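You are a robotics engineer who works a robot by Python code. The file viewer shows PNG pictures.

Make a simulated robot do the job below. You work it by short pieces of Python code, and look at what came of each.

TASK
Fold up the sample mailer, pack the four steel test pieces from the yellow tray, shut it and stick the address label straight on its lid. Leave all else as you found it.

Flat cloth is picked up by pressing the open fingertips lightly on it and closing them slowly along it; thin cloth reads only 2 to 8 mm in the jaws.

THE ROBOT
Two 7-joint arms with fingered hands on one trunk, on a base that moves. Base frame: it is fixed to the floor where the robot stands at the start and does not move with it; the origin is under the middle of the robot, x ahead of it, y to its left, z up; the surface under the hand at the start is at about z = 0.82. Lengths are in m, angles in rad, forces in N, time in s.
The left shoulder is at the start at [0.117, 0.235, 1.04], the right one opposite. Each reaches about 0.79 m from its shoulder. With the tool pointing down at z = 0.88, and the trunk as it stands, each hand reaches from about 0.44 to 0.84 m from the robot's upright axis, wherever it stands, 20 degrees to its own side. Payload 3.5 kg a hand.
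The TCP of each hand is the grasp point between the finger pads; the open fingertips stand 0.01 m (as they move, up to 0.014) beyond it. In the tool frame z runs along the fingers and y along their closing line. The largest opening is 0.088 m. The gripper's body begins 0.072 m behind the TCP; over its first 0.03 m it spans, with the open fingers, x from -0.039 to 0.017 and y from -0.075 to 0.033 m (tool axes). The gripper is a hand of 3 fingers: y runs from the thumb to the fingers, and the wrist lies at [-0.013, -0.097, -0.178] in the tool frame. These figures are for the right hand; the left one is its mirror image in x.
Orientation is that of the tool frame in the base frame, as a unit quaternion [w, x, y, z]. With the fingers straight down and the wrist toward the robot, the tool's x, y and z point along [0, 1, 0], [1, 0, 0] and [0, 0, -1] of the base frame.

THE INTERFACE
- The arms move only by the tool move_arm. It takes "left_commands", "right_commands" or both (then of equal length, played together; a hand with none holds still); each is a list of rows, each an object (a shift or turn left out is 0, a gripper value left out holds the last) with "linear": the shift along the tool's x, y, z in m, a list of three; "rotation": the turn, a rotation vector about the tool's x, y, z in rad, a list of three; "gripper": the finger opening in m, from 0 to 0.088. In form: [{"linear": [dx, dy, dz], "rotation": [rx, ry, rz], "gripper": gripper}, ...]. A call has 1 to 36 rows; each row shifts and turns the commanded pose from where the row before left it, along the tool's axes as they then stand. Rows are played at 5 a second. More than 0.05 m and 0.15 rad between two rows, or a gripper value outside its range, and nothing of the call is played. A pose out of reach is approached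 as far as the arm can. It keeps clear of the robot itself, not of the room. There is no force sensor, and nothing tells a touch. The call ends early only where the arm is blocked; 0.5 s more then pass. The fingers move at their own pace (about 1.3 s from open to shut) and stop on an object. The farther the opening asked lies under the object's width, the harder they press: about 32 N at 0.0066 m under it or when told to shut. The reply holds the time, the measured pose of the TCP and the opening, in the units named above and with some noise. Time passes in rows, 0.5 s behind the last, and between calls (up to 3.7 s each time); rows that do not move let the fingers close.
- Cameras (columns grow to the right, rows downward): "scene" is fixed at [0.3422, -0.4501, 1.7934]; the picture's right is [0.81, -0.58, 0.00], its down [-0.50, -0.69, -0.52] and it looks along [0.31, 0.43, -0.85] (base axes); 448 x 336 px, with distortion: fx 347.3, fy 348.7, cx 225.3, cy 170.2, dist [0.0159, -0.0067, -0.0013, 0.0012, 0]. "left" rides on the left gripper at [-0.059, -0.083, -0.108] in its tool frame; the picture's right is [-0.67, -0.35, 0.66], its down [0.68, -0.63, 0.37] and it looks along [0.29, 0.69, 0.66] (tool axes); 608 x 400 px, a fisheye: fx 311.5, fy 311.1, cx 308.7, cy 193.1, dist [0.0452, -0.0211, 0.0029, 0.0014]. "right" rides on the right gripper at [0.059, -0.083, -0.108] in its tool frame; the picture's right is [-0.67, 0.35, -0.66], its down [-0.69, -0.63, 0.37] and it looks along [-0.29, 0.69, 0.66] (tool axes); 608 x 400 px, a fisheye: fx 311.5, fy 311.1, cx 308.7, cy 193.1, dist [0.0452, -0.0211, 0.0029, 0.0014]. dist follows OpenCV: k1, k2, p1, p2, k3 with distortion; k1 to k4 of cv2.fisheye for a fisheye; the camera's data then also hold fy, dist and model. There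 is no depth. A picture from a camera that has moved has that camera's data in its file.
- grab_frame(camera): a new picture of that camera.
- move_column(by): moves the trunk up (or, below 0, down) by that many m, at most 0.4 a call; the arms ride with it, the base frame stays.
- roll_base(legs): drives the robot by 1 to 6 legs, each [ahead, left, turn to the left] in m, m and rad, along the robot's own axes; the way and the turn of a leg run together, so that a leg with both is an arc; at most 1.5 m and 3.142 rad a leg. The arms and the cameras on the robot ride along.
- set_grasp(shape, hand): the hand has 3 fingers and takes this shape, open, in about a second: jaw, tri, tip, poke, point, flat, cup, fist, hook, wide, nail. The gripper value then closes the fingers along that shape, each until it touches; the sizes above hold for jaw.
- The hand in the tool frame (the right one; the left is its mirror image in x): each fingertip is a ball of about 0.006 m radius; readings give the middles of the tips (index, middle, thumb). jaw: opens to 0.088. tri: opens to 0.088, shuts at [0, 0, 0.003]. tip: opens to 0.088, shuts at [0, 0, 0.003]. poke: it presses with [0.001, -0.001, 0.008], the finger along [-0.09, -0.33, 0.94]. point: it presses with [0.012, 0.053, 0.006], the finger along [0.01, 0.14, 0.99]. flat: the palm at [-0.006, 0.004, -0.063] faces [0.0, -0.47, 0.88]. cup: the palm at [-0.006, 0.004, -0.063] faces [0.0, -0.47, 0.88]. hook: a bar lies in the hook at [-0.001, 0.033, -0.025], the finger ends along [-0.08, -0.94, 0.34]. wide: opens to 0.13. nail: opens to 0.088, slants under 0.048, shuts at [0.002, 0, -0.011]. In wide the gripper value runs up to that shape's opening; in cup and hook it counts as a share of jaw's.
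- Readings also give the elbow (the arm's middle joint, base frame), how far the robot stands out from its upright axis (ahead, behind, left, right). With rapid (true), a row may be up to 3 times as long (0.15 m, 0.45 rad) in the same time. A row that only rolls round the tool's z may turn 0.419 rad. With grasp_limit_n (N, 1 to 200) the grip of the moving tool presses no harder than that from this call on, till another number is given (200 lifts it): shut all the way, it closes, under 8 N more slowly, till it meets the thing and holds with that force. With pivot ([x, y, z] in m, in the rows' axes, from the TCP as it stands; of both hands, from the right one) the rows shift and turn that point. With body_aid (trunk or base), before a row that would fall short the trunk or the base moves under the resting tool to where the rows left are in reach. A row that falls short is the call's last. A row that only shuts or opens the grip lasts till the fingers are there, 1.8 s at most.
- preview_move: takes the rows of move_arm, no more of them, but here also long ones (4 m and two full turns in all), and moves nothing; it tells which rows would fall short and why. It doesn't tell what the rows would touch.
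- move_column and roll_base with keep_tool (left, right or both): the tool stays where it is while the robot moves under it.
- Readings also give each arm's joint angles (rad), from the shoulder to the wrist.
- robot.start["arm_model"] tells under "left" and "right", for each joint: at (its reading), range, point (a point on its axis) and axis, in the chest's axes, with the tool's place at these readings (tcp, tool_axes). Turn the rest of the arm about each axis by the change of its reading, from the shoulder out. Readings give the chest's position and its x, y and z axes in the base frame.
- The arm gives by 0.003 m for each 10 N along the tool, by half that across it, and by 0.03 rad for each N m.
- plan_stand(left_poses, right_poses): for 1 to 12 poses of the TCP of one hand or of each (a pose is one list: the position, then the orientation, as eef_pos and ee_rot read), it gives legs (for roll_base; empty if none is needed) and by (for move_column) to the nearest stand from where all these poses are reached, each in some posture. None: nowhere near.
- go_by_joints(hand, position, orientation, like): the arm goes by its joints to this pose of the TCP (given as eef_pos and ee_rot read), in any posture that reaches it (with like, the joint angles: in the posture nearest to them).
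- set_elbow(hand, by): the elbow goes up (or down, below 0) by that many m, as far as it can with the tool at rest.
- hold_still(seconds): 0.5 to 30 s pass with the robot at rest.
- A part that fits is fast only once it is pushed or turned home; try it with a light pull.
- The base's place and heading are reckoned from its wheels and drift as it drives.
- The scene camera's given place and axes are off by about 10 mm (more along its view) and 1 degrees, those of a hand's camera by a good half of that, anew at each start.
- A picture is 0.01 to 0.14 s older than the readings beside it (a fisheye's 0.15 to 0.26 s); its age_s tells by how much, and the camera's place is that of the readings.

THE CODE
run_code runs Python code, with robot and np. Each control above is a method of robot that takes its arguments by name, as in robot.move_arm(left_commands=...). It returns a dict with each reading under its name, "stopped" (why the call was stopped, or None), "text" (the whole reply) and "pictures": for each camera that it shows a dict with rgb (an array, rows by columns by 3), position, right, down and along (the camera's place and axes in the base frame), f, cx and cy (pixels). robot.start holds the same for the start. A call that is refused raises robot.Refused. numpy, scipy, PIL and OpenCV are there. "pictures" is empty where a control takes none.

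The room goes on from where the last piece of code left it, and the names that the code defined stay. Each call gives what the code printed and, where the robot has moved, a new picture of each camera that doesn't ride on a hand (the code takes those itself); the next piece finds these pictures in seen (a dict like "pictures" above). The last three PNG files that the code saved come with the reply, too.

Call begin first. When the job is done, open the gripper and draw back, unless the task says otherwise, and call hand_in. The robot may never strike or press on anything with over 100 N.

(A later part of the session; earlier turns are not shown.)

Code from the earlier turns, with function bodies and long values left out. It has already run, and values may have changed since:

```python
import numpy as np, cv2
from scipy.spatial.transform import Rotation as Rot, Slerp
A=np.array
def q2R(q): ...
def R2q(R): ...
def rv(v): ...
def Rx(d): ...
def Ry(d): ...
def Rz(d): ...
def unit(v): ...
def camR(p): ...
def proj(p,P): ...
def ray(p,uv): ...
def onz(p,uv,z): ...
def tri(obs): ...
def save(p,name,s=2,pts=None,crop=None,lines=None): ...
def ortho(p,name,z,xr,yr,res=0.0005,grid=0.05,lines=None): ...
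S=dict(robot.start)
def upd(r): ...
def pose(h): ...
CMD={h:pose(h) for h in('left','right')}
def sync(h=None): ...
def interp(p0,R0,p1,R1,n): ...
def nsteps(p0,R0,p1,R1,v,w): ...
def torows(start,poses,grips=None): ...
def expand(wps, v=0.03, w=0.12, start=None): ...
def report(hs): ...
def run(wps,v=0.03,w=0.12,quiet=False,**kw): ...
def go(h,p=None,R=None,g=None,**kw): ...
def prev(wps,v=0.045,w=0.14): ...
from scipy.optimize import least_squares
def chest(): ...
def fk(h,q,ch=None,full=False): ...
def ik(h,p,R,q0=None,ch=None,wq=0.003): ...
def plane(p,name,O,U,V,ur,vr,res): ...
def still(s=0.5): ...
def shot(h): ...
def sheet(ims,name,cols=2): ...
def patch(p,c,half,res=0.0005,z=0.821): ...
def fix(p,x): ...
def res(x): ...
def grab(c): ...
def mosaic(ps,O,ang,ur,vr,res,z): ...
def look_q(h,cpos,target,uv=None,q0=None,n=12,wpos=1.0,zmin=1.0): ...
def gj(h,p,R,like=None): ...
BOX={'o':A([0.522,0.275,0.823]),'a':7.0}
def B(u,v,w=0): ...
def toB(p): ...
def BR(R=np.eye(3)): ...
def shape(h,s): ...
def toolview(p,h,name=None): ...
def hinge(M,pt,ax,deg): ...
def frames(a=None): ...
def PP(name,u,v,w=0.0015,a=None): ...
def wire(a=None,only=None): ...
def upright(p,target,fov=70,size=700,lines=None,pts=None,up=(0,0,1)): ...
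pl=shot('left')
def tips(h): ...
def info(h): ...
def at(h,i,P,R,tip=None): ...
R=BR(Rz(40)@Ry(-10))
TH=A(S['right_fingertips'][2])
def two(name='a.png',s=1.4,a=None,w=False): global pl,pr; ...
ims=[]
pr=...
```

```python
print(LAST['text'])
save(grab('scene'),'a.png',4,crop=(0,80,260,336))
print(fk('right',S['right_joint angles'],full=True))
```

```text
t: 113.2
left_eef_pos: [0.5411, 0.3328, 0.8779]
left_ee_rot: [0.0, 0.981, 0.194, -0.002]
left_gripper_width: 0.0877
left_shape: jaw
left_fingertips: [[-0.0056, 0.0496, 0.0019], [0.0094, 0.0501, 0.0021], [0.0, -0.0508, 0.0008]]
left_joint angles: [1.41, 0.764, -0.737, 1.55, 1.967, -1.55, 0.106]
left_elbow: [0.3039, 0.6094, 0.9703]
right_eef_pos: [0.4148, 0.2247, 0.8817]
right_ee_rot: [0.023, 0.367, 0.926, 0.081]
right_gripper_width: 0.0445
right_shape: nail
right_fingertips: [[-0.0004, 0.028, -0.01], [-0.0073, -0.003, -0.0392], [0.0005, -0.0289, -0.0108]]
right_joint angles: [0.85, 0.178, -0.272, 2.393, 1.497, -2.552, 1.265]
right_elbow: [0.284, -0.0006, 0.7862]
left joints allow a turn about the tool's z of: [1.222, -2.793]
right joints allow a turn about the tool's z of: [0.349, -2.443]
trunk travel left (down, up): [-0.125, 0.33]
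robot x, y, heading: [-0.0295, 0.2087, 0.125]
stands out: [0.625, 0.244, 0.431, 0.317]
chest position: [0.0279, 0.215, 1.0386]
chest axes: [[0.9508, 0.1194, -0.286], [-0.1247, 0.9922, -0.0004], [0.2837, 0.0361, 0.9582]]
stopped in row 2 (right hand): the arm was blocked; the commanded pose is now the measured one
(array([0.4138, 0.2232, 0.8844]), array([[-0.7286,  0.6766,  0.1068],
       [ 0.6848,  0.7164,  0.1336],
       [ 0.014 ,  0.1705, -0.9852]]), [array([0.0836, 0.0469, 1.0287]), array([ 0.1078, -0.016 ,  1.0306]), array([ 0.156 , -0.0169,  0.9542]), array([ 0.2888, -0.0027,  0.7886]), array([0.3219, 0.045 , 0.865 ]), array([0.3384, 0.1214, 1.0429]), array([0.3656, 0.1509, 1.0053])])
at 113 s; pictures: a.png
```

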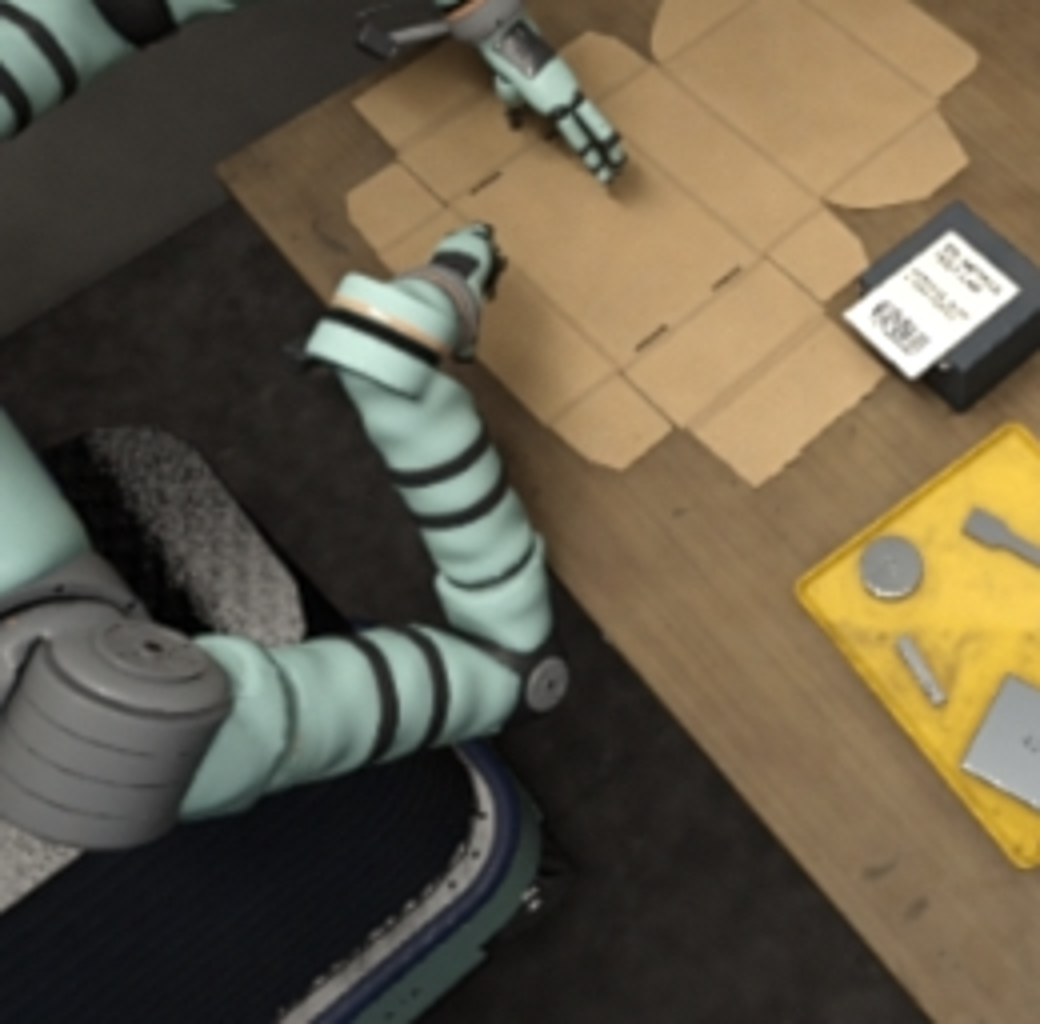

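```python
r=upd(robot.move_column(by=0.14)); print(r['text'])
r=upd(robot.set_elbow(hand='right',by=0.2)); print(S['right_elbow'],S['right_joint angles'],r['stopped'])
sync()
def report(hs):
    for h in hs:
        p,R=pose(h); c,Rc=CMD[h]
        print(h,'B',np.round(toB(p)*1000,1),'err',np.round((toB(p)-toB(c))*1000,1),'rerr',np.round(np.degrees(Rot.from_matrix(R@Rc.T).as_rotvec()),1),'g',S[h+'_gripper_width'],'elbow z %.2f'%S[h+'_elbow'][2],np.round(S[h+'_joint angles'],1),'LOW ELBOW!' if S[h+'_elbow'][2]<0.96 else '')
report(['left','right'])
```

```text
STOPPED: the arm was blocked; the commanded pose is now the measured one
t: 114.0
left_eef_pos: [0.5401, 0.3326, 0.886]
left_ee_rot: [0.0, 0.981, 0.194, -0.002]
left_gripper_width: 0.0877
left_shape: jaw
left_fingertips: [[-0.0056, 0.0496, 0.0019], [0.0094, 0.0501, 0.0021], [0.0, -0.0508, 0.0008]]
left_joint angles: [1.428, 0.777, -0.768, 1.545, 1.983, -1.525, 0.098]
left_elbow: [0.3074, 0.6078, 0.9846]
right_eef_pos: [0.413, 0.2253, 0.887]
right_ee_rot: [0.021, 0.368, 0.927, 0.078]
right_gripper_width: 0.0445
right_shape: nail
right_fingertips: [[-0.0004, 0.028, -0.01], [-0.0073, -0.003, -0.0392], [0.0005, -0.0289, -0.0108]]
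right_joint angles: [0.873, 0.265, -0.314, 2.389, 1.501, -2.466, 1.292]
right_elbow: [0.2979, -0.0238, 0.8038]
trunk travel left (down, up): [-0.129, 0.325]
robot x, y, heading: [-0.0295, 0.2088, 0.125]
stands out: [0.624, 0.244, 0.432, 0.341]
chest position: [0.024, 0.2148, 1.0424]
chest axes: [[0.9528, 0.1196, -0.2789], [-0.1247, 0.9922, -0.0003], [0.2767, 0.0351, 0.9603]]
stopped: the arm was blocked; the commanded pose is now the measured one
STOPPED: stopped (right hand): the arm was blocked; the commanded pose is now the measured one
[0.3008, -0.0272, 0.8071] [0.876, 0.284, -0.328, 2.389, 1.489, -2.438, 1.29] stopped (right hand): the arm was blocked; the commanded pose is now the measured one
left B [24.2 50.9 64.9] err [0. 0. 0.] rerr [0. 0. 0.] g 0.0877 elbow z 0.98 [ 1.4  0.8 -0.8  1.5  2.  -1.5  0.1] 
right B [-115.2  -39.7   63.1] err [0. 0. 0.] rerr [0. 0. 0.] g 0.0445 elbow z 0.81 [ 0.9  0.3 -0.3  2.4  1.5 -2.4  1.3] LOW ELBOW!
at 115 s; pictures: scene
```

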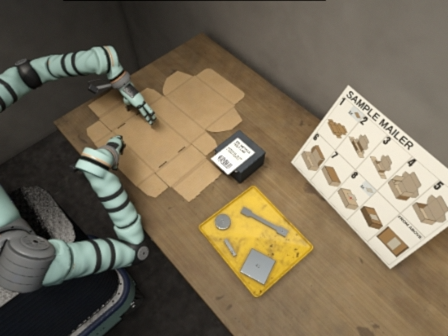

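```python
r=upd(robot.roll_base(legs=[[-0.055,0,0]])); print(S['robot x, y, heading'],S['right_elbow'],toB(S['right_elbow']))
if not r['stopped']:
    r=upd(robot.move_column(by=0.12)); print(S['chest position'],S['chest axes'],S['right_elbow'],toB(S['right_elbow']))
sync(); report(['left','right'])
```

```text
[-0.0898, 0.2003, 0.125] [0.2461, -0.0371, 0.8053] [-0.3129 -0.2791 -0.0172]
[-0.0804, 0.2031, 1.1731] [[0.9855, 0.124, -0.1155], [-0.1248, 0.9922, 0.0001], [0.1146, 0.0143, 0.9933]] [0.2516, -0.1507, 1.0609] [-0.3213 -0.3926  0.2384]
left B [-30.7  49.5 181.5] err [0. 0. 0.] rerr [0. 0. 0.] g 0.0877 elbow z 1.13 [ 1.3  0.6 -0.8  1.2  2.  -1.5 -0.1] 
right B [-171.3  -40.1  181.2] err [0. 0. 0.] rerr [0. 0. 0.] g 0.0445 elbow z 1.06 [ 1.   0.8 -0.7  2.2  1.3 -1.6  1.2]
at 118 s; pictures: scene
```

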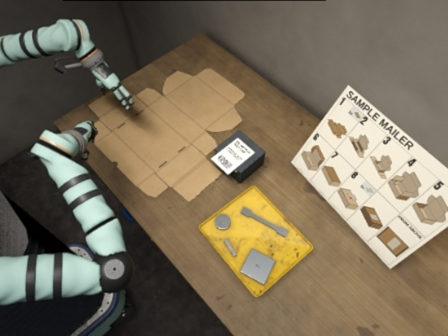

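```python
r=upd(robot.move_column(by=-0.07)); sync(); print(S['chest position'])
run([{'right':(B(-0.03,-0.15,0.17),BR(Rz(50))),'left':(B(-0.03,0.16,0.17),BR(Rz(-50)))}])
two('a.png',w=True)
ims=[]
for g in (0.088,0.045,0.02):
    go('right',g=g,quiet=True); p=shot('right'); t,R=pose('right')
    for i in (2,0):
        ims.append(save(upright(p,t+R@A(S['right_fingertips'][i]),22,500),None,1))
sheet(ims,'b.png')
```

```text
[-0.0535, 0.2035, 1.1002]
left B [-29.5 160.5 169.3] err [ 0.5  0.5 -0.7] rerr [ 0.1 -0.2  0.2] g 0.0877 elbow z 1.08 [ 1.3  1.  -0.7  1.6  1.9 -1.5  0.4] 
right B [ -29.  -150.7  168.9] err [ 1.  -0.7 -1.1] rerr [0.2 0.3 0. ] g 0.0445 elbow z 1.09 [ 1.4  1.  -0.8  1.6  1.9 -1.5  0.4]
at 133 s; pictures: scene, a.png, b.png
```

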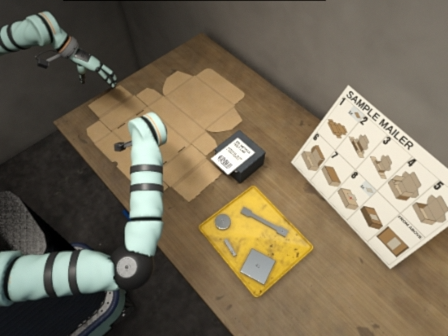

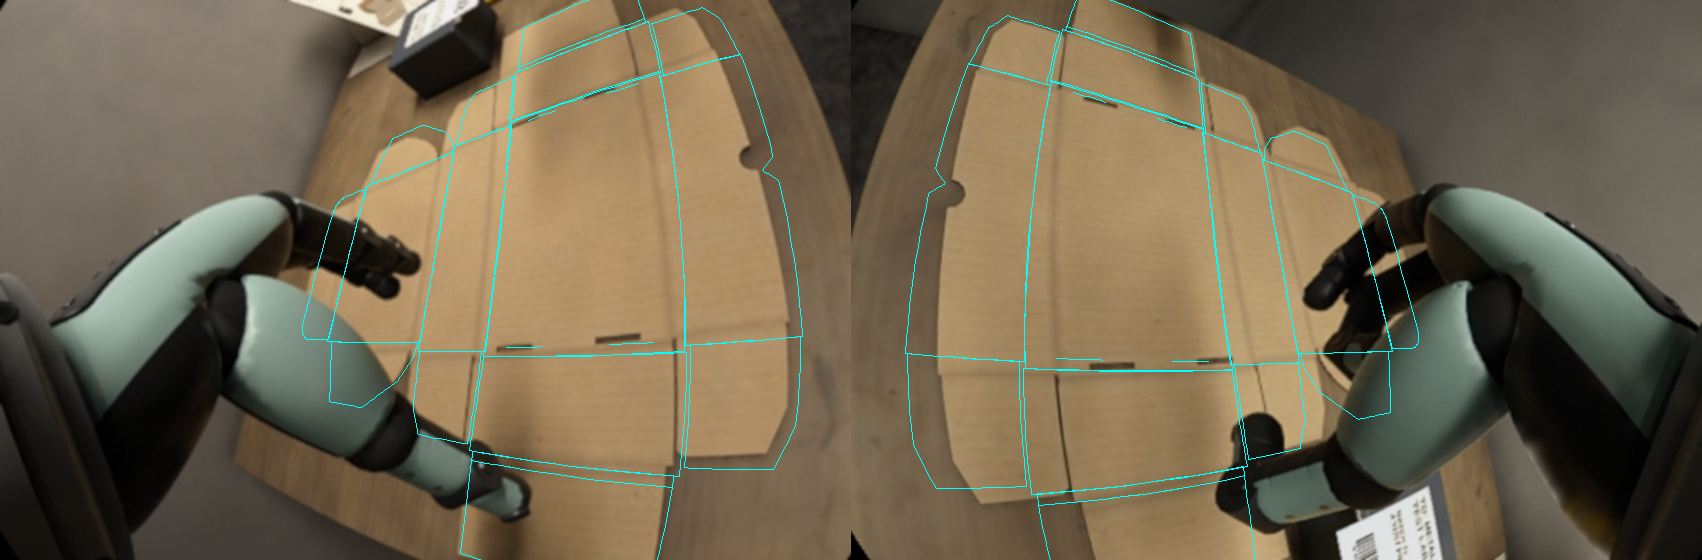

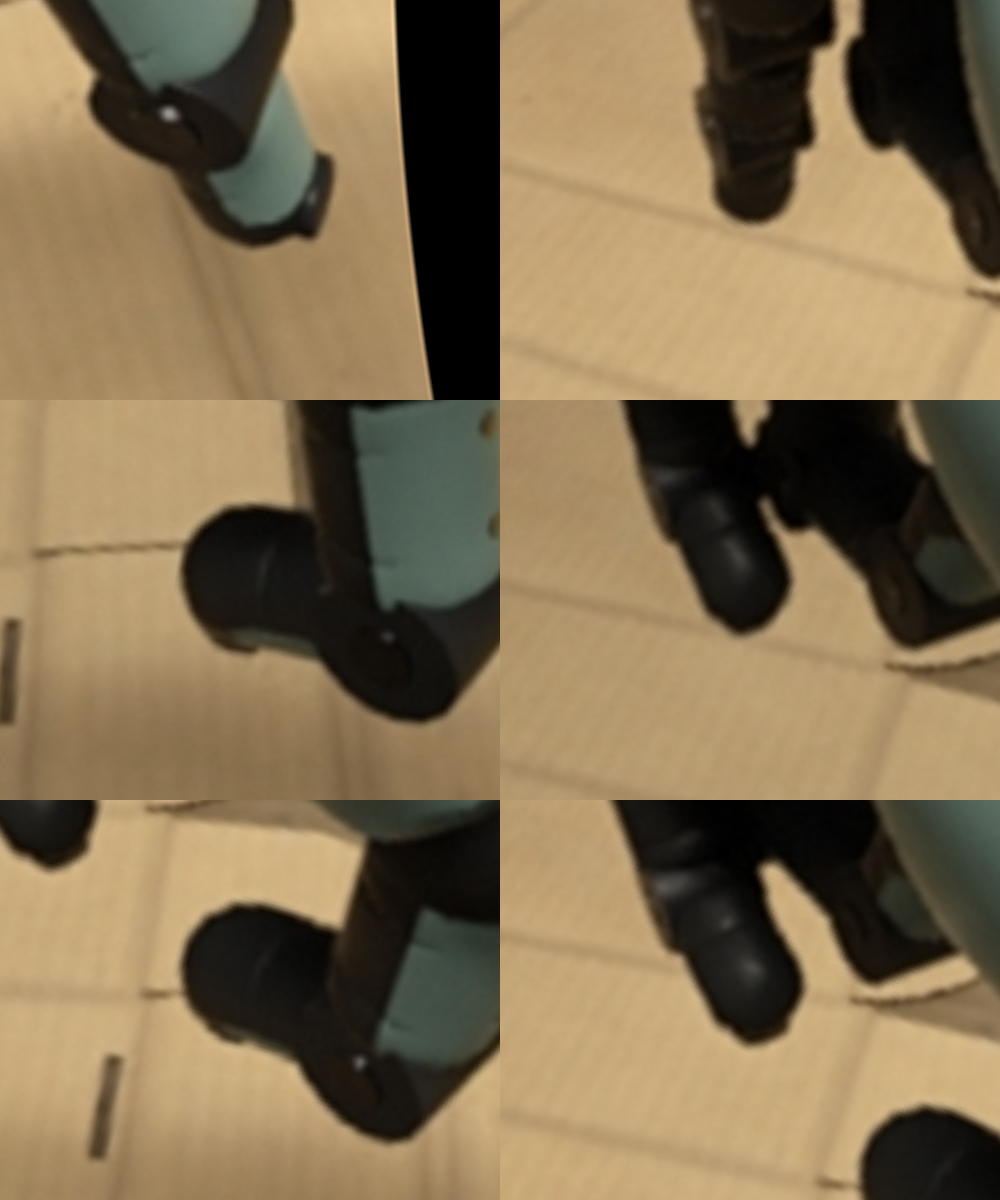

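```python
def slotfit(ps,which=None,half=0.03,apply=True,thr=0.6):
    src=[];dst=[]
    for p in ps:
        for su in(1,-1):
            for sv in(1,-1):
                if which and (su,sv) not in which: continue
                c=A([su*.0413,sv*.112]); res=0.0005
                gu=np.arange(-half-.01,half+.01,res); gv=np.arange(-half*.7,half*.7,res); Uu,Vv=np.meshgrid(gu+c[0],gv+c[1],indexing='ij')
                P=np.stack([Uu,Vv,np.full_like(Uu,0.002)],-1)@Rz(BOX['a']).T+BOX['o']
                uv=proj(p,P).astype(np.float32); im=cv2.remap(p['rgb'],uv[...,0],uv[...,1],cv2.INTER_CUBIC)[...,0].astype(np.float32)
                t=np.ones((80,24),np.float32); t[8:72,7:17]=0; t=cv2.GaussianBlur(t,(0,0),2)
                m=cv2.matchTemplate(im,t,cv2.TM_CCOEFF_NORMED); a,b=np.unravel_index(m.argmax(),m.shape)
                if m.max()>thr:
                    src.append(c); dst.append([Uu[a+40,0]-res/2,Vv[0,b+12]-res/2]); 
                print(p['h'],su,sv,'%.2f'%m.max(),np.round((A([Uu[a+40,0],Vv[0,b+12]])-c)*1000,1),end=' | ')
    src=A(src);dst=A(dst)
    f=lambda x:np.ravel(src@Rz(x[2])[:2,:2].T+x[:2]/1000-dst)*1000
    s_=least_squares(f,np.zeros(3),loss='soft_l1'); print('\nshift',s_.x,'res',np.round(s_.fun,1))
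    if apply: BOX['o']=B(s_.x[0]/1000,s_.x[1]/1000,0); BOX['a']+=s_.x[2]; print(BOX)
BOX['o']=B(0.016,0,0); BOX['a']+=3.5
slotfit([pl,pr]); slotfit([pl,pr],half=0.015)
mosaic([pl,pr],(0.522,0.275),7,(-0.25,0.25),(-0.35,0.35),0.0006,0.8225).save('a.png')
```

```text
left 1 1 0.94 [ 0.5 -2. ] | left 1 -1 0.90 [-2.5 -4. ] | left -1 1 0.97 [ 1.  -1.5] | left -1 -1 0.98 [-1.  -3.5] | right 1 1 0.95 [1.5 2. ] | right 1 -1 0.93 [-1.  -1.5] | right -1 1 0.98 [1.5 2.5] | right -1 -1 0.96 [-0.5 -1. ] | 
shift [-0.2454 -1.7218 -0.5618] res [ 0.6  0.1  1.4  2.1  0.1  0.4 -0.1  2.4 -0.4 -3.9 -0.1 -0.4 -0.4 -3.6 -0.6 -0.1]
{'o': array([0.5386, 0.2783, 0.8225]), 'a': np.float64(9.938229995786859)}
left 1 1 0.94 [0. 0.] | left 1 -1 0.90 [-1.5 -2. ] | left -1 1 0.97 [0. 0.] | left -1 -1 0.98 [ 0.5 -2.5] | right 1 1 0.95 [1.  4.5] | right 1 -1 0.93 [0.5 0.5] | right -1 1 0.97 [1. 4.] | right -1 -1 0.96 [0.5 0.5] | 
shift [ 0.1002  0.0231 -0.0691] res [ 0.5  0.2  1.7  2.2  0.5  0.3 -0.3  2.8 -0.5 -4.3 -0.3 -0.3 -0.5 -3.7 -0.3 -0.2]
{'o': array([0.5387, 0.2784, 0.8225]), 'a': np.float64(9.869154176478137)}
at 133 s; pictures: a.png
```

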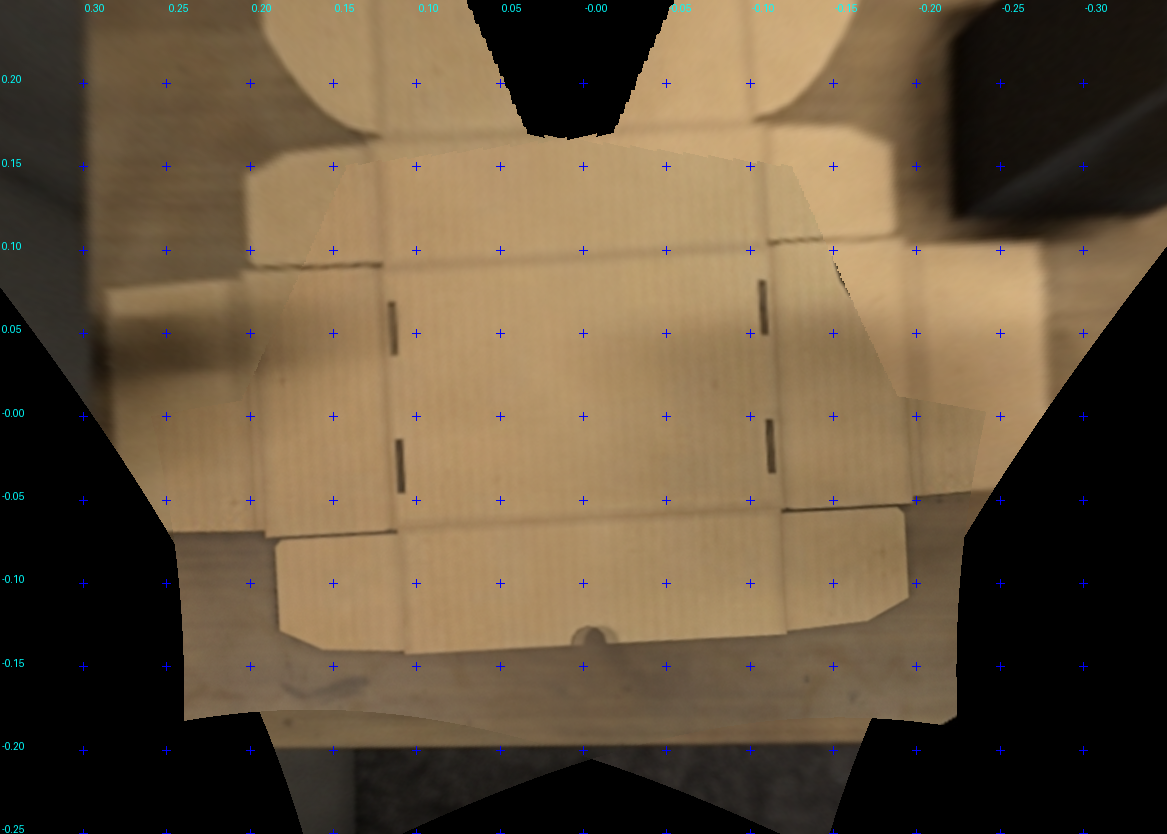

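```python
TBo=A([0.522,0.275,0.8225]); TBa=7.2
def TB(u,v,w=0): return TBo+Rz(TBa)@A([u,v,w],float)
def toT(p): return (A(p)-TBo)@Rz(TBa)
shape('right','jaw'); go('right',g=0.088)
def both(v,w,yaw=55,u=0): return {'right':(B(u,-v,w),BR(Rz(yaw))),'left':(B(u,v,w),BR(Rz(-yaw)))}
run([both(0.09,0.03),both(0.09,0.016)],v=0.02)
run([both(0.09,0.006)],v=0.004); info('left'); info('right')
old=dict(BOX)
BOX['o']=TB(-0.078,0.045); BOX['a']=TBa
run([both(0.09,0.006)],v=0.008); info('left'); info('right')
run([both(0.09,0.03),both(0.15,0.15,50,-0.02)])
two(w=True)
```

```text
right jaw [[0.0051, 0.0485, 0.0037], [-0.0091, 0.0441, 0.0025], [0.0014, -0.0486, 0.0024]] 0.0798
right B [ -52.4 -146.6  168.9] err [ 0.9 -0.8 -1.1] rerr [0.2 0.3 0. ] g 0.0869 elbow z 1.09 [ 1.4  1.  -0.8  1.6  1.9 -1.5  0.4] 
left B [ 1.9 91.2 15.3] err [ 1.9  1.2 -0.7] rerr [-0.2 -0.2  0.1] g 0.0877 elbow z 1.00 [ 1.2  0.7 -0.8  1.3  1.6 -1.2  0.2] 
right B [ -0.4 -89.9  15. ] err [-0.4  0.1 -1. ] rerr [ 0.2 -0.   0.2] g 0.0868 elbow z 1.00 [ 1.2  0.7 -0.8  1.2  1.7 -1.2 -0. ] 
left B [ 0.2 91.   8.3] err [0.2 1.  2.3] rerr [-0.4 -0.6  0.1] g 0.0874 elbow z 0.99 [ 1.2  0.7 -0.8  1.3  1.6 -1.2  0.1] 
right B [ -1.5 -89.4  10.2] err [-1.5  0.6  4.2] rerr [ 0.6 -0.6 -0.1] g 0.0869 elbow z 1.00 [ 1.2  0.7 -0.8  1.2  1.7 -1.2 -0. ] 
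left tcp [ 0.2 91.   8.3] cmd [ 0. 90.  6.] tips [[24.1, 47.1, 7.0], [37.0, 55.5, 5.5], [-28.9, 132.5, 6.9]] g 0.0874
right tcp [ -1.5 -89.4  10.2] cmd [ -0. -90.   6.] tips [[22.2, -47.3, 7.2], [36.0, -53.7, 8.0], [-30.0, -130.2, 9.4]] g 0.0869
left B [ 1.5 89.9  9.9] err [ 1.5 -0.1  3.9] rerr [-0.4 -1.3  0.3] g 0.0879 elbow z 0.99 [ 1.   0.9 -0.8  1.8  1.6 -1.2  0.3] 
right B [  0.5 -89.8   9.4] err [0.5 0.2 3.4] rerr [ 0.4 -0.6 -0.1] g 0.0821 elbow z 0.99 [ 1.1  0.8 -0.9  1.8  1.4 -1.2  0.5] 
left tcp [ 1.5 89.9  9.9] cmd [ 0. 90.  6.] tips [[25.6, 46.1, 8.9], [37.1, 55.0, 8.3], [-27.8, 131.3, 8.1]] g 0.0879
right tcp [  0.5 -89.8   9.4] cmd [ -0. -90.   6.] tips [[24.2, -47.8, 6.3], [37.1, -53.4, 7.5], [-28.1, -130.6, 8.7]] g 0.0821
left B [-19.2 149.6 148.2] err [ 0.8 -0.4 -1.8] rerr [-0.2 -0.2 -0.3] g 0.0877 elbow z 1.09 [ 1.2  1.3 -0.7  2.   1.9 -1.4  0.4] 
right B [ -21.6 -149.2  150.1] err [-1.6  0.8  0.1] rerr [0.2 0.3 0.3] g 0.0821 elbow z 1.08 [ 1.3  1.1 -0.8  2.   1.8 -1.4  0.7]
at 144 s; pictures: scene, a.png
```

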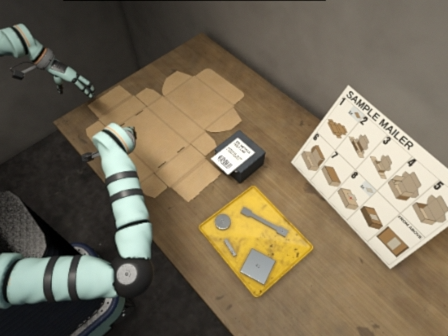

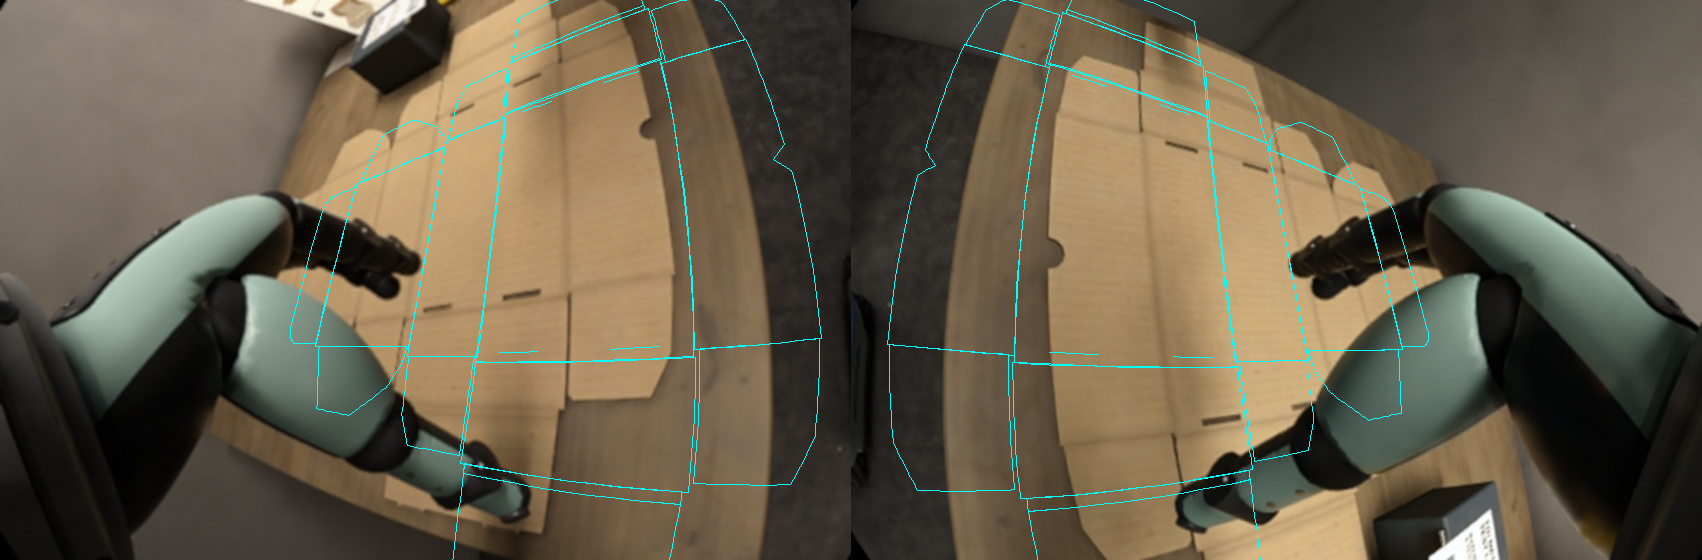

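```python
BOX.update(old)
slotfit([pl,pr],half=0.02)
for h in('left','right'): shape(h,'flat')
still(1.0)
for h in('left','right'): print(S[h+'_fingertips'])
def midtip(h): t=A(S[h+'_fingertips']); return (t[0]+t[1])/2
FT={h:midtip(h) for h in('left','right')}
def flat2(v,w,yaw=40,u=0.03,pitch=8,roll=0):
    return {'right':at('right',0,(u,-v,w),BR(Rz(yaw)@Ry(pitch)@Rx(roll)),FT['right']),'left':at('left',0,(u,v,w),BR(Rz(-yaw)@Ry(pitch)@Rx(-roll)),FT['left'])}
run([flat2(0.07,0.06),flat2(0.07,0.02)],v=0.02); info('left'); info('right')
for w in (0.01,0.005,0.001):
    run([flat2(0.07,w)],v=0.004,quiet=True); info('left'); info('right')
two()
```

```text
left 1 1 0.94 [-3.5  3. ] | left 1 -1 0.95 [-3.5  1.5] | left -1 1 0.97 [-3.  3.] | left -1 -1 0.87 [-4.5  1.5] | right 1 1 0.97 [-1.   5.5] | right 1 -1 0.28 [ 3. -8.] | right -1 1 0.97 [-1.  5.] | right -1 -1 0.91 [-0.5  2. ] | 
shift [-2.9562  2.533  -0.221 ] res [ 1.2 -0.4  0.4  1.1  0.7 -0.1  1.4  1.4 -1.3 -2.9 -1.3 -2.1 -2.6  0.9]
{'o': array([0.5353, 0.2803, 0.8225]), 'a': np.float64(9.64819997435751)}
left flat [[-0.0094, 0.0791, -0.0197], [0.0088, 0.0856, -0.0138], [-0.0406, 0.0448, -0.0381]] 0.0003
right flat [[0.0091, 0.0787, -0.0187], [-0.0098, 0.0851, -0.0116], [0.0411, 0.0437, -0.0388]] 0.0805
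[[-0.01, 0.0782, -0.0179], [0.0092, 0.0884, -0.0159], [-0.0334, 0.0467, -0.0387]]
[[0.0102, 0.0803, -0.0204], [-0.0091, 0.0889, -0.0173], [0.0342, 0.0473, -0.0407]]
left B [-35.7 123.4  13. ] err [-0.9 -1.5 -1.9] rerr [-0.   0.2 -0.1] g 0.0003 elbow z 1.02 [ 1.2  0.8 -0.9  1.6  1.5 -1.4  0.7] 
right B [ -36.  -125.4   12.6] err [-0.1  0.6 -0.5] rerr [ 0.1  0.5 -0.1] g 0.0805 elbow z 1.02 [ 1.2  0.8 -0.9  1.5  1.6 -1.3  0.5] 
left tcp [-35.7 123.4  13. ] cmd [-34.7 124.8  14.9] tips [[18.2, 66.2, 17.9], [38.9, 72.6, 16.2], [-18.2, 63.6, 46.2]] g 0.0003
right tcp [ -36.  -125.4   12.6] cmd [ -35.8 -126.    13.1] tips [[20.8, -64.8, 21.4], [39.4, -74.4, 16.9], [-17.3, -65.6, 46.4]] g 0.0805
left tcp [-32.8 124.9   3.3] cmd [-34.7 124.8   4.9] tips [[22.7, 66.0, 9.4], [41.8, 74.1, 6.8], [-15.4, 65.2, 36.6]] g 0.0003
right tcp [ -36.4 -125.1    2.8] cmd [ -35.8 -126.     3.1] tips [[20.3, -64.5, 11.6], [38.9, -74.1, 7.2], [-17.8, -65.3, 36.6]] g 0.0805
left tcp [-34.2 125.4  -0.5] cmd [-34.7 124.8  -0.1] tips [[21.8, 66.1, 6.6], [42.6, 74.4, 4.6], [-17.0, 65.7, 33.0]] g 0.0003
right tcp [ -36.6 -125.4    0.3] cmd [ -35.8 -126.    -1.9] tips [[20.0, -64.7, 9.6], [39.0, -73.6, 6.5], [-18.3, -65.7, 34.4]] g 0.0805
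left tcp [-35.2 125.8  -3.8] cmd [-34.7 124.8  -4.1] tips [[19.4, 66.5, 3.7], [41.7, 73.4, 4.5], [-18.1, 66.4, 30.2]] g 0.0003
right tcp [ -37.4 -125.7   -2.7] cmd [ -35.8 -126.    -5.9] tips [[19.3, -65.4, 7.7], [39.7, -73.3, 4.9], [-19.2, -66.4, 32.0]] g 0.0805
at 152 s; pictures: scene, a.png
```

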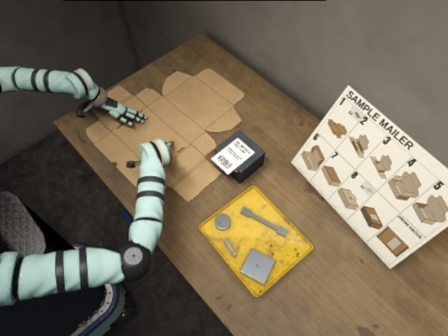

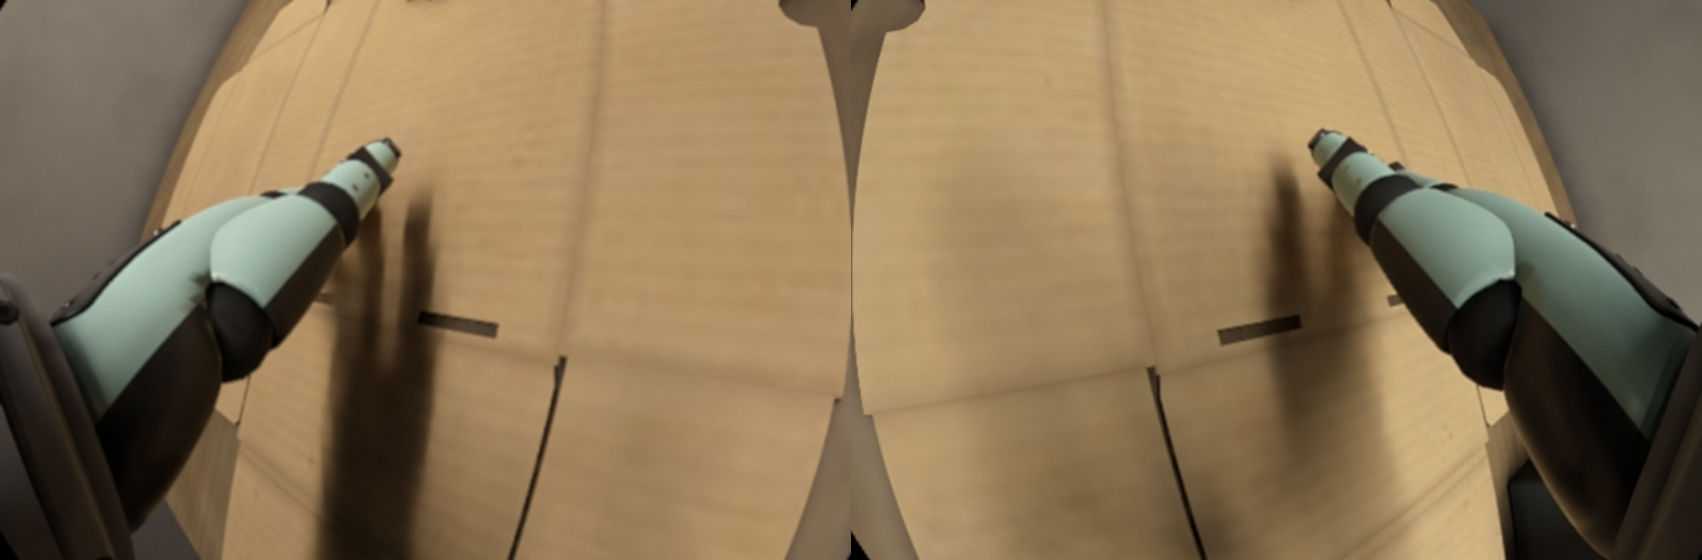

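```python
old=dict(BOX)
def boxto(o,a,f=1): BOX['o']=old['o']+(o-old['o'])*f; BOX['a']=old['a']+(a-old['a'])*f
boxto(TB(-0.078,0.045),TBa,0.33)
run([flat2(0.07,0.001)],v=0.005); info('left'); info('right')
two(w=True)
```

```text
left B [-33.2 123.9  -2.6] err [ 1.5 -1.   1.5] rerr [-0.3 -1.   0.3] g 0.0805 elbow z 1.01 [ 1.1  0.9 -0.9  1.7  1.5 -1.3  0.7] 
right B [ -34.3 -126.2   -1.4] err [ 1.5 -0.2  4.5] rerr [ 1.  -0.6 -0.4] g 0.0805 elbow z 1.01 [ 1.2  0.8 -1.   1.6  1.5 -1.3  0.6] 
left tcp [-33.2 123.9  -2.6] cmd [-34.7 124.8  -4.1] tips [[24.8, 63.8, 9.0], [43.5, 71.8, 3.1], [-15.9, 64.5, 31.4]] g 0.0805
right tcp [ -34.3 -126.2   -1.4] cmd [ -35.8 -126.    -5.9] tips [[22.5, -66.0, 9.3], [41.3, -74.4, 3.8], [-16.1, -66.9, 33.5]] g 0.0805
at 155 s; pictures: scene, a.png
```

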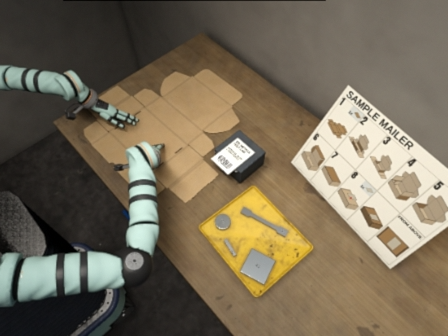

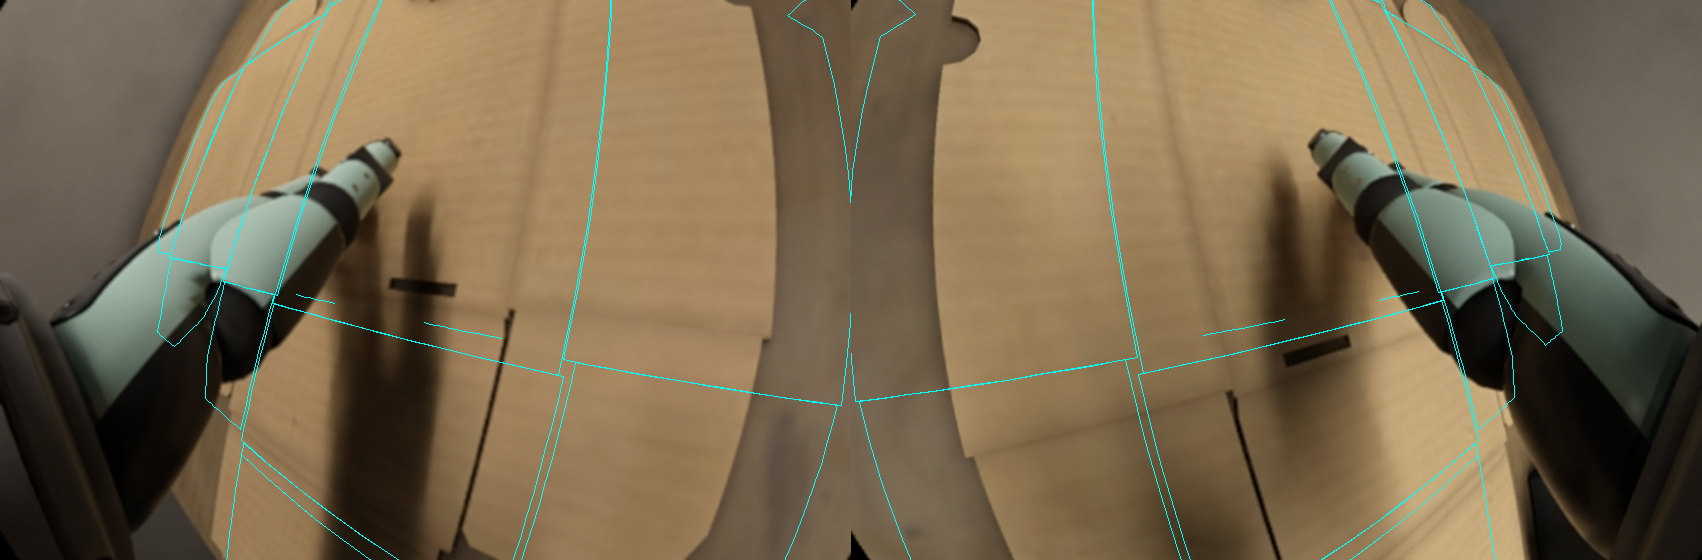

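```python
run([flat2(0.07,0.05)])
boxto(TB(-0.078,0.045),TBa,0.08)
run([both(0.15,0.15,50,-0.02)])
for h in('left','right'): shape(h,'poke')
still(1.0)
def slotfit2(ps,**k):
    BOX['o']=BOX['o']+[0,0,0.0015]; slotfit(ps,**k); BOX['o']=BOX['o']-[0,0,0.0015]; print('table',toT(BOX['o']),BOX['a']-TBa)
two(w=True); slotfit2([pl,pr],half=0.02)
for h in('left','right'): print(S[h+'_fingertips'])
prev([{'right':at('right',0,(0.093,-0.203,0.1),BR(Rz(0))),'left':at('left',0,(0.093,0.203,0.1),BR(Rz(0)))},{'right':at('right',0,(0.093,-0.203,0.006),BR(Rz(0))),'left':at('left',0,(0.093,0.203,0.006),BR(Rz(0)))}])
print(toT([0.6298,0.047,0.8958]),toT([0.7653,0.0855,0.89]),toT([0.667,0.072,0.82]))
```

```text
left B [-34.  125.2  44. ] err [ 0.7  0.4 -0.9] rerr [ 0.2 -0.1 -0.2] g 0.0805 elbow z 1.04 [ 1.2  1.  -0.9  1.7  1.6 -1.4  0.7] 
right B [ -35.8 -126.5   43.1] err [ 0.  -0.5 -0. ] rerr [ 0.2  0.5 -0.1] g 0.0805 elbow z 1.03 [ 1.3  0.9 -0.9  1.7  1.6 -1.4  0.7] 
left B [-18.7 149.5 148.7] err [ 1.3 -0.5 -1.3] rerr [ 0.  -0.1  0.2] g 0.0805 elbow z 1.07 [ 1.3  1.  -0.8  1.6  1.9 -1.4  0.4] 
right B [ -20.1 -150.5  150.6] err [-0.1 -0.5  0.6] rerr [0.1 0.3 0.2] g 0.0805 elbow z 1.07 [ 1.4  1.  -0.8  1.5  1.9 -1.4  0.3] 
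left poke [[-0.0014, 0.0059, 0.0041], [0.0079, -0.0016, -0.0373], [-0.0096, 0.0015, -0.0334]] 0.0
right poke [[0.0014, 0.002, 0.0026], [-0.007, -0.0029, -0.0378], [0.0116, 0.0007, -0.0322]] 0.0001
left 1 1 0.96 [-2.  -0.5] | left 1 -1 0.92 [-3. -1.] | left -1 1 0.97 [-1. -1.] | left -1 -1 0.98 [ 0.  -1.5] | right 1 1 0.96 [-1.5  0. ] | right 1 -1 0.95 [-1.  -1.5] | right -1 1 0.98 [-0.5 -0.5] | right -1 -1 0.96 [ 0.5 -2. ] | 
shift [-1.1741 -1.25    0.1878] res [ 0.7 -0.4  2.4  0.1 -0.3 -0.1 -0.6  0.4  0.2 -0.9  0.4  0.6 -0.8 -0.6 -1.1  0.9]
{'o': array([0.5267, 0.2813, 0.824 ]), 'a': np.float64(9.640106190243925)}
table [0.0054 0.0056 0.    ] 2.4401061902439247
[[-0.0022, 0.0011, 0.0032], [0.0081, -0.0024, -0.04], [-0.0052, -0.0028, -0.0347]]
[[0.0022, -0.0004, 0.0022], [-0.0073, -0.0035, -0.0392], [0.0053, -0.0022, -0.0335]]
10 rows: every row is in reach
left fingertips at the last pose, as now bent (base frame): [[0.585, 0.498, 0.828], [0.579, 0.507, 0.871], [0.582, 0.494, 0.865]]
right fingertips at the last pose, as now bent (base frame): [[0.652, 0.097, 0.828], [0.651, 0.087, 0.869], [0.65, 0.099, 0.864]]
[ 0.0784 -0.2397  0.0733] [ 0.2176 -0.2185  0.0675] [ 0.1184 -0.2196 -0.0025]
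at 161 s; pictures: scene, a.png
```

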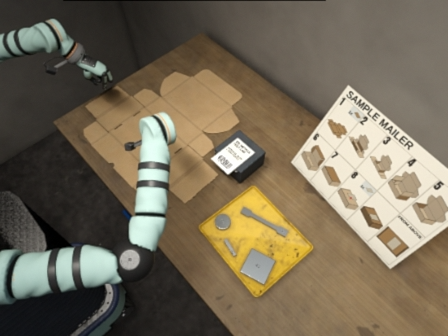

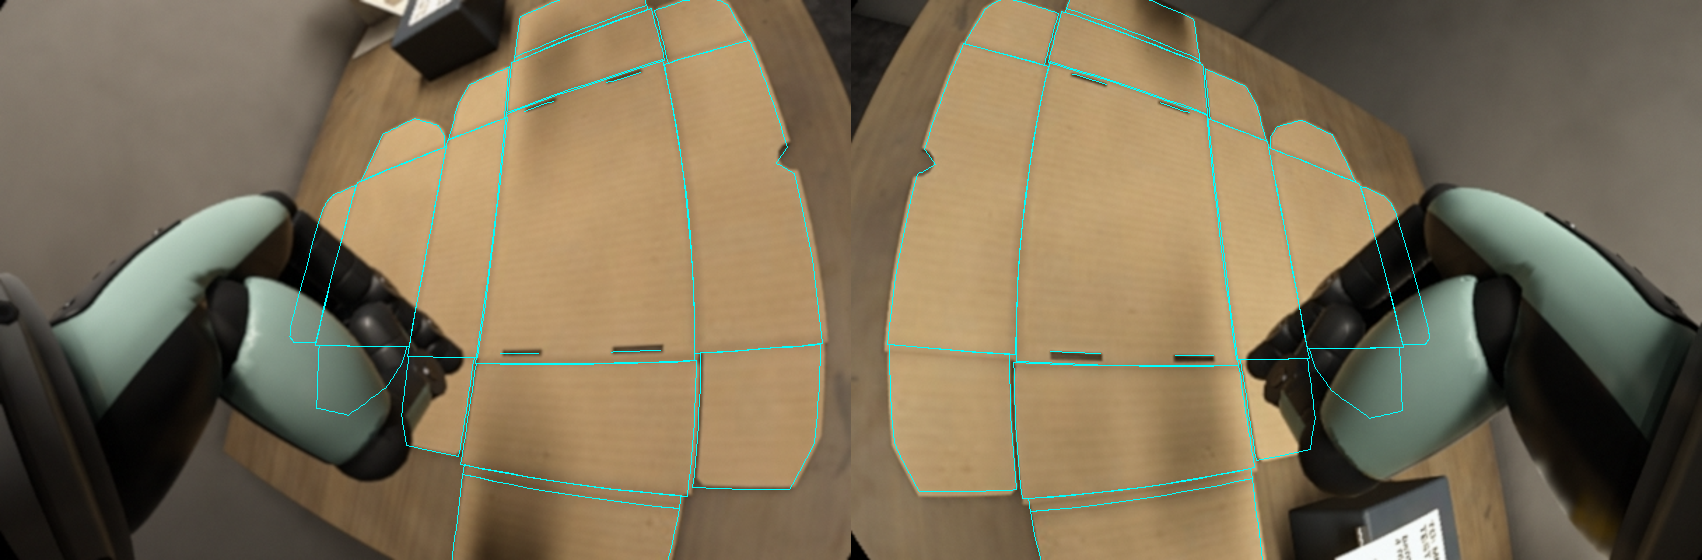

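```python
PK={h:A(S[h+'_fingertips'][0]) for h in('left','right')}
def corner2(u,vr,vl,w): return {'right':at('right',0,(u,-vr,w),BR(Rz(0)),PK['right']),'left':at('left',0,(u,vl,w),BR(Rz(0)),PK['left'])}
run([corner2(0.091,0.200,0.203,0.13),corner2(0.091,0.200,0.203,0.02)],v=0.025)
run([corner2(0.091,0.200,0.203,0.0052)],v=0.005); info('left'); info('right')
run([corner2(0.084,0.195,0.199,0.0052)],v=0.004,quiet=True)
old=dict(BOX); boxto(TB(-0.078,0.04),TBa,0.4)
run([corner2(0.084,0.195,0.199,0.0052)],v=0.006); info('left'); info('right')
two(w=True)
```

```text
left B [ 90.4 204.6  23. ] err [ 0.5 -0.6 -0.2] rerr [ 0.2 -0.1 -0.2] g 0.0 elbow z 1.03 [ 1.3  0.8 -1.   1.2  1.2 -1.3  1.1] 
right B [  90.  -202.1   22.6] err [-1.4  0.1  0.4] rerr [-0.1  0.2  0. ] g 0.0001 elbow z 1.04 [ 1.4  0.7 -1.   1.1  1.3 -1.2  1. ] 
left B [ 90.8 205.8   7.1] err [ 0.9  0.6 -1.3] rerr [ 0.2 -0.1 -0.1] g 0.0 elbow z 1.02 [ 1.3  0.8 -1.   1.2  1.2 -1.3  1.1] 
right B [  90.4 -202.5    6.4] err [-1.  -0.3 -1. ] rerr [-0.   0.3  0. ] g 0.0001 elbow z 1.03 [ 1.3  0.7 -1.   1.1  1.2 -1.2  1. ] 
left tcp [ 90.8 205.8   7.1] cmd [ 89.9 205.2   8.4] tips [[91.9, 203.6, 3.9], [88.3, 213.8, 47.1], [87.9, 200.5, 41.8]] g 0.0
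right tcp [  90.4 -202.5    6.4] cmd [  91.4 -202.2    7.4] tips [[90.0, -200.3, 4.2], [87.1, -209.8, 45.6], [88.4, -197.2, 39.9]] g 0.0001
left B [ 82.8 201.3   8.3] err [-0.1  0.1 -0.1] rerr [ 0.2 -0.3  0.3] g 0.0 elbow z 1.02 [ 1.2  0.9 -1.   1.4  1.2 -1.3  1.2] 
right B [  84.  -198.4    7.2] err [-0.4 -1.2 -0.2] rerr [-0.   0.2 -0.1] g 0.0001 elbow z 1.02 [ 1.3  0.8 -1.   1.3  1.2 -1.3  1.2] 
left tcp [ 82.8 201.3   8.3] cmd [ 82.9 201.2   8.4] tips [[83.3, 198.3, 7.1], [80.2, 209.3, 48.3], [79.8, 196.0, 43.0]] g 0.0
right tcp [  84.  -198.4    7.2] cmd [  84.4 -197.2    7.4] tips [[81.4, -195.9, 4.3], [80.6, -205.7, 46.4], [81.5, -192.9, 41.1]] g 0.0001
at 168 s; pictures: scene, a.png
```

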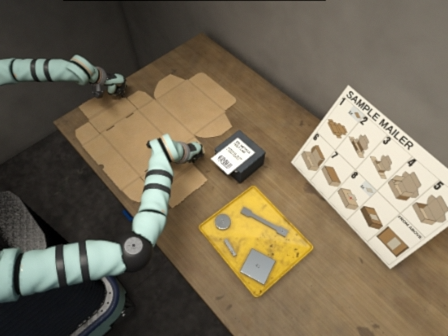

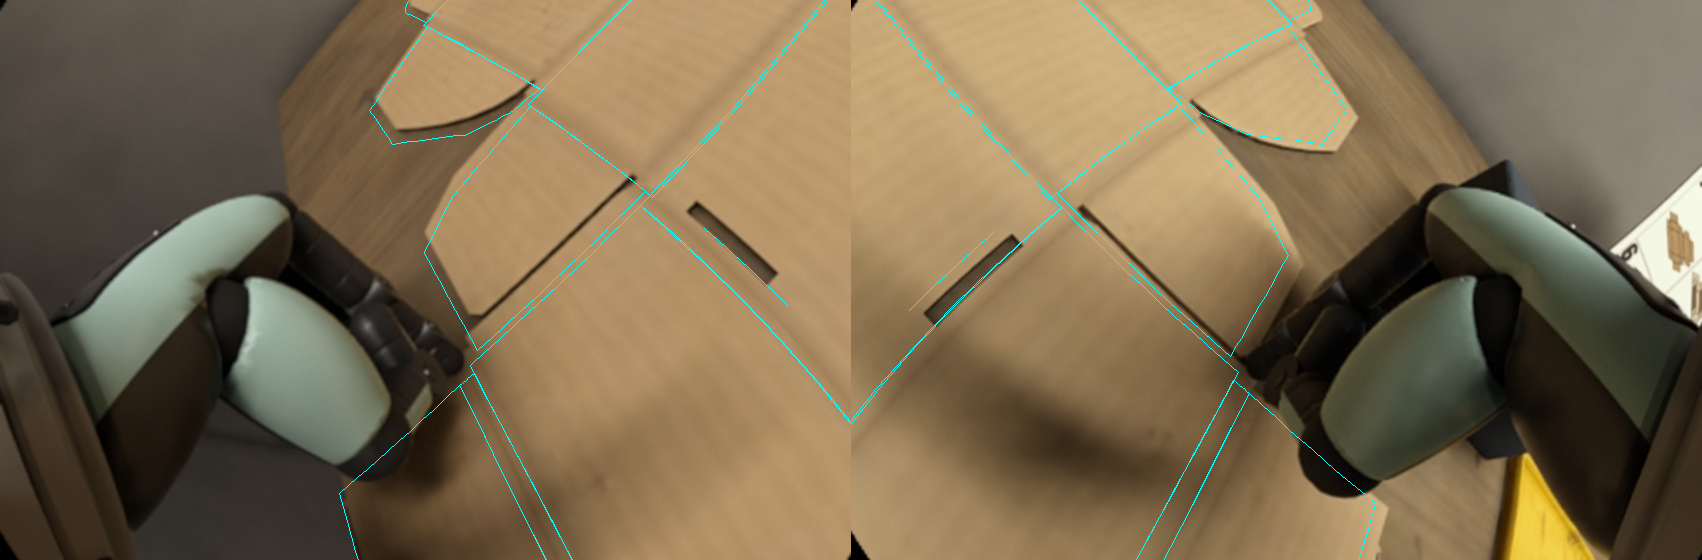

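```python
boxto(TB(-0.085,0.045),TBa,1.0)
run([corner2(0.084,0.195,0.199,0.0052)],v=0.006); info('left'); info('right')
run([corner2(0.088,0.198,0.202,0.012)],v=0.006,quiet=True)
run([corner2(0.088,0.198,0.202,0.1),both(0.15,0.15,50,-0.0)])
two(w=True); slotfit2([pl,pr],half=0.02)
```

```text
left B [ 83.2 201.7   8.5] err [0.3 0.5 0.1] rerr [ 0.3 -0.4  0.1] g 0.0 elbow z 1.03 [ 1.1  1.1 -1.   1.7  1.2 -1.3  1.3] 
right B [  84.2 -197.3    6.9] err [-0.2 -0.1 -0.5] rerr [ 0.3  0.3 -0.1] g 0.0001 elbow z 1.02 [ 1.2  0.9 -1.   1.7  1.2 -1.5  1.5] 
left tcp [ 83.2 201.7   8.5] cmd [ 82.9 201.2   8.4] tips [[81.6, 199.6, 6.3], [80.5, 209.6, 48.5], [79.7, 196.5, 41.9]] g 0.0
right tcp [  84.2 -197.3    6.9] cmd [  84.4 -197.2    7.4] tips [[87.2, -196.4, 3.9], [80.9, -204.8, 46.1], [81.8, -192.0, 40.8]] g 0.0001
left B [ -0.3 150.5 149.1] err [-0.3  0.5 -0.9] rerr [-0.  -0.5 -0.1] g 0.0 elbow z 1.09 [ 1.2  1.3 -0.7  1.9  1.9 -1.3  0.4] 
right B [  -1.4 -149.   150.5] err [-1.4  1.   0.5] rerr [ 0.  -0.3 -0.1] g 0.0001 elbow z 1.08 [ 1.3  1.  -0.8  1.9  1.8 -1.4  0.7] 
left 1 1 0.88 [10. -2.] | left 1 -1 0.90 [ 6.  -2.5] | left -1 1 0.81 [10.  0.] | left -1 -1 0.97 [ 8.5 -1. ] | right 1 1 0.83 [10.  0.] | right 1 -1 0.94 [ 7.5 -3. ] | right -1 1 0.81 [10.  2.] | right -1 -1 0.96 [ 8.5 -1. ] | 
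shift [ 8.6058 -1.4198 -0.6289] res [ 0.1  0.4  1.6  0.9  0.1 -0.7 -0.9  0.3  0.1 -1.6  0.1  1.4  0.1 -2.7 -0.9  0.3]
{'o': array([0.4407, 0.3087, 0.824 ]), 'a': np.float64(6.571119706862756)}
table [-0.0764  0.0436  0.    ] -0.6288802931372439
at 175 s; pictures: scene, a.png
```

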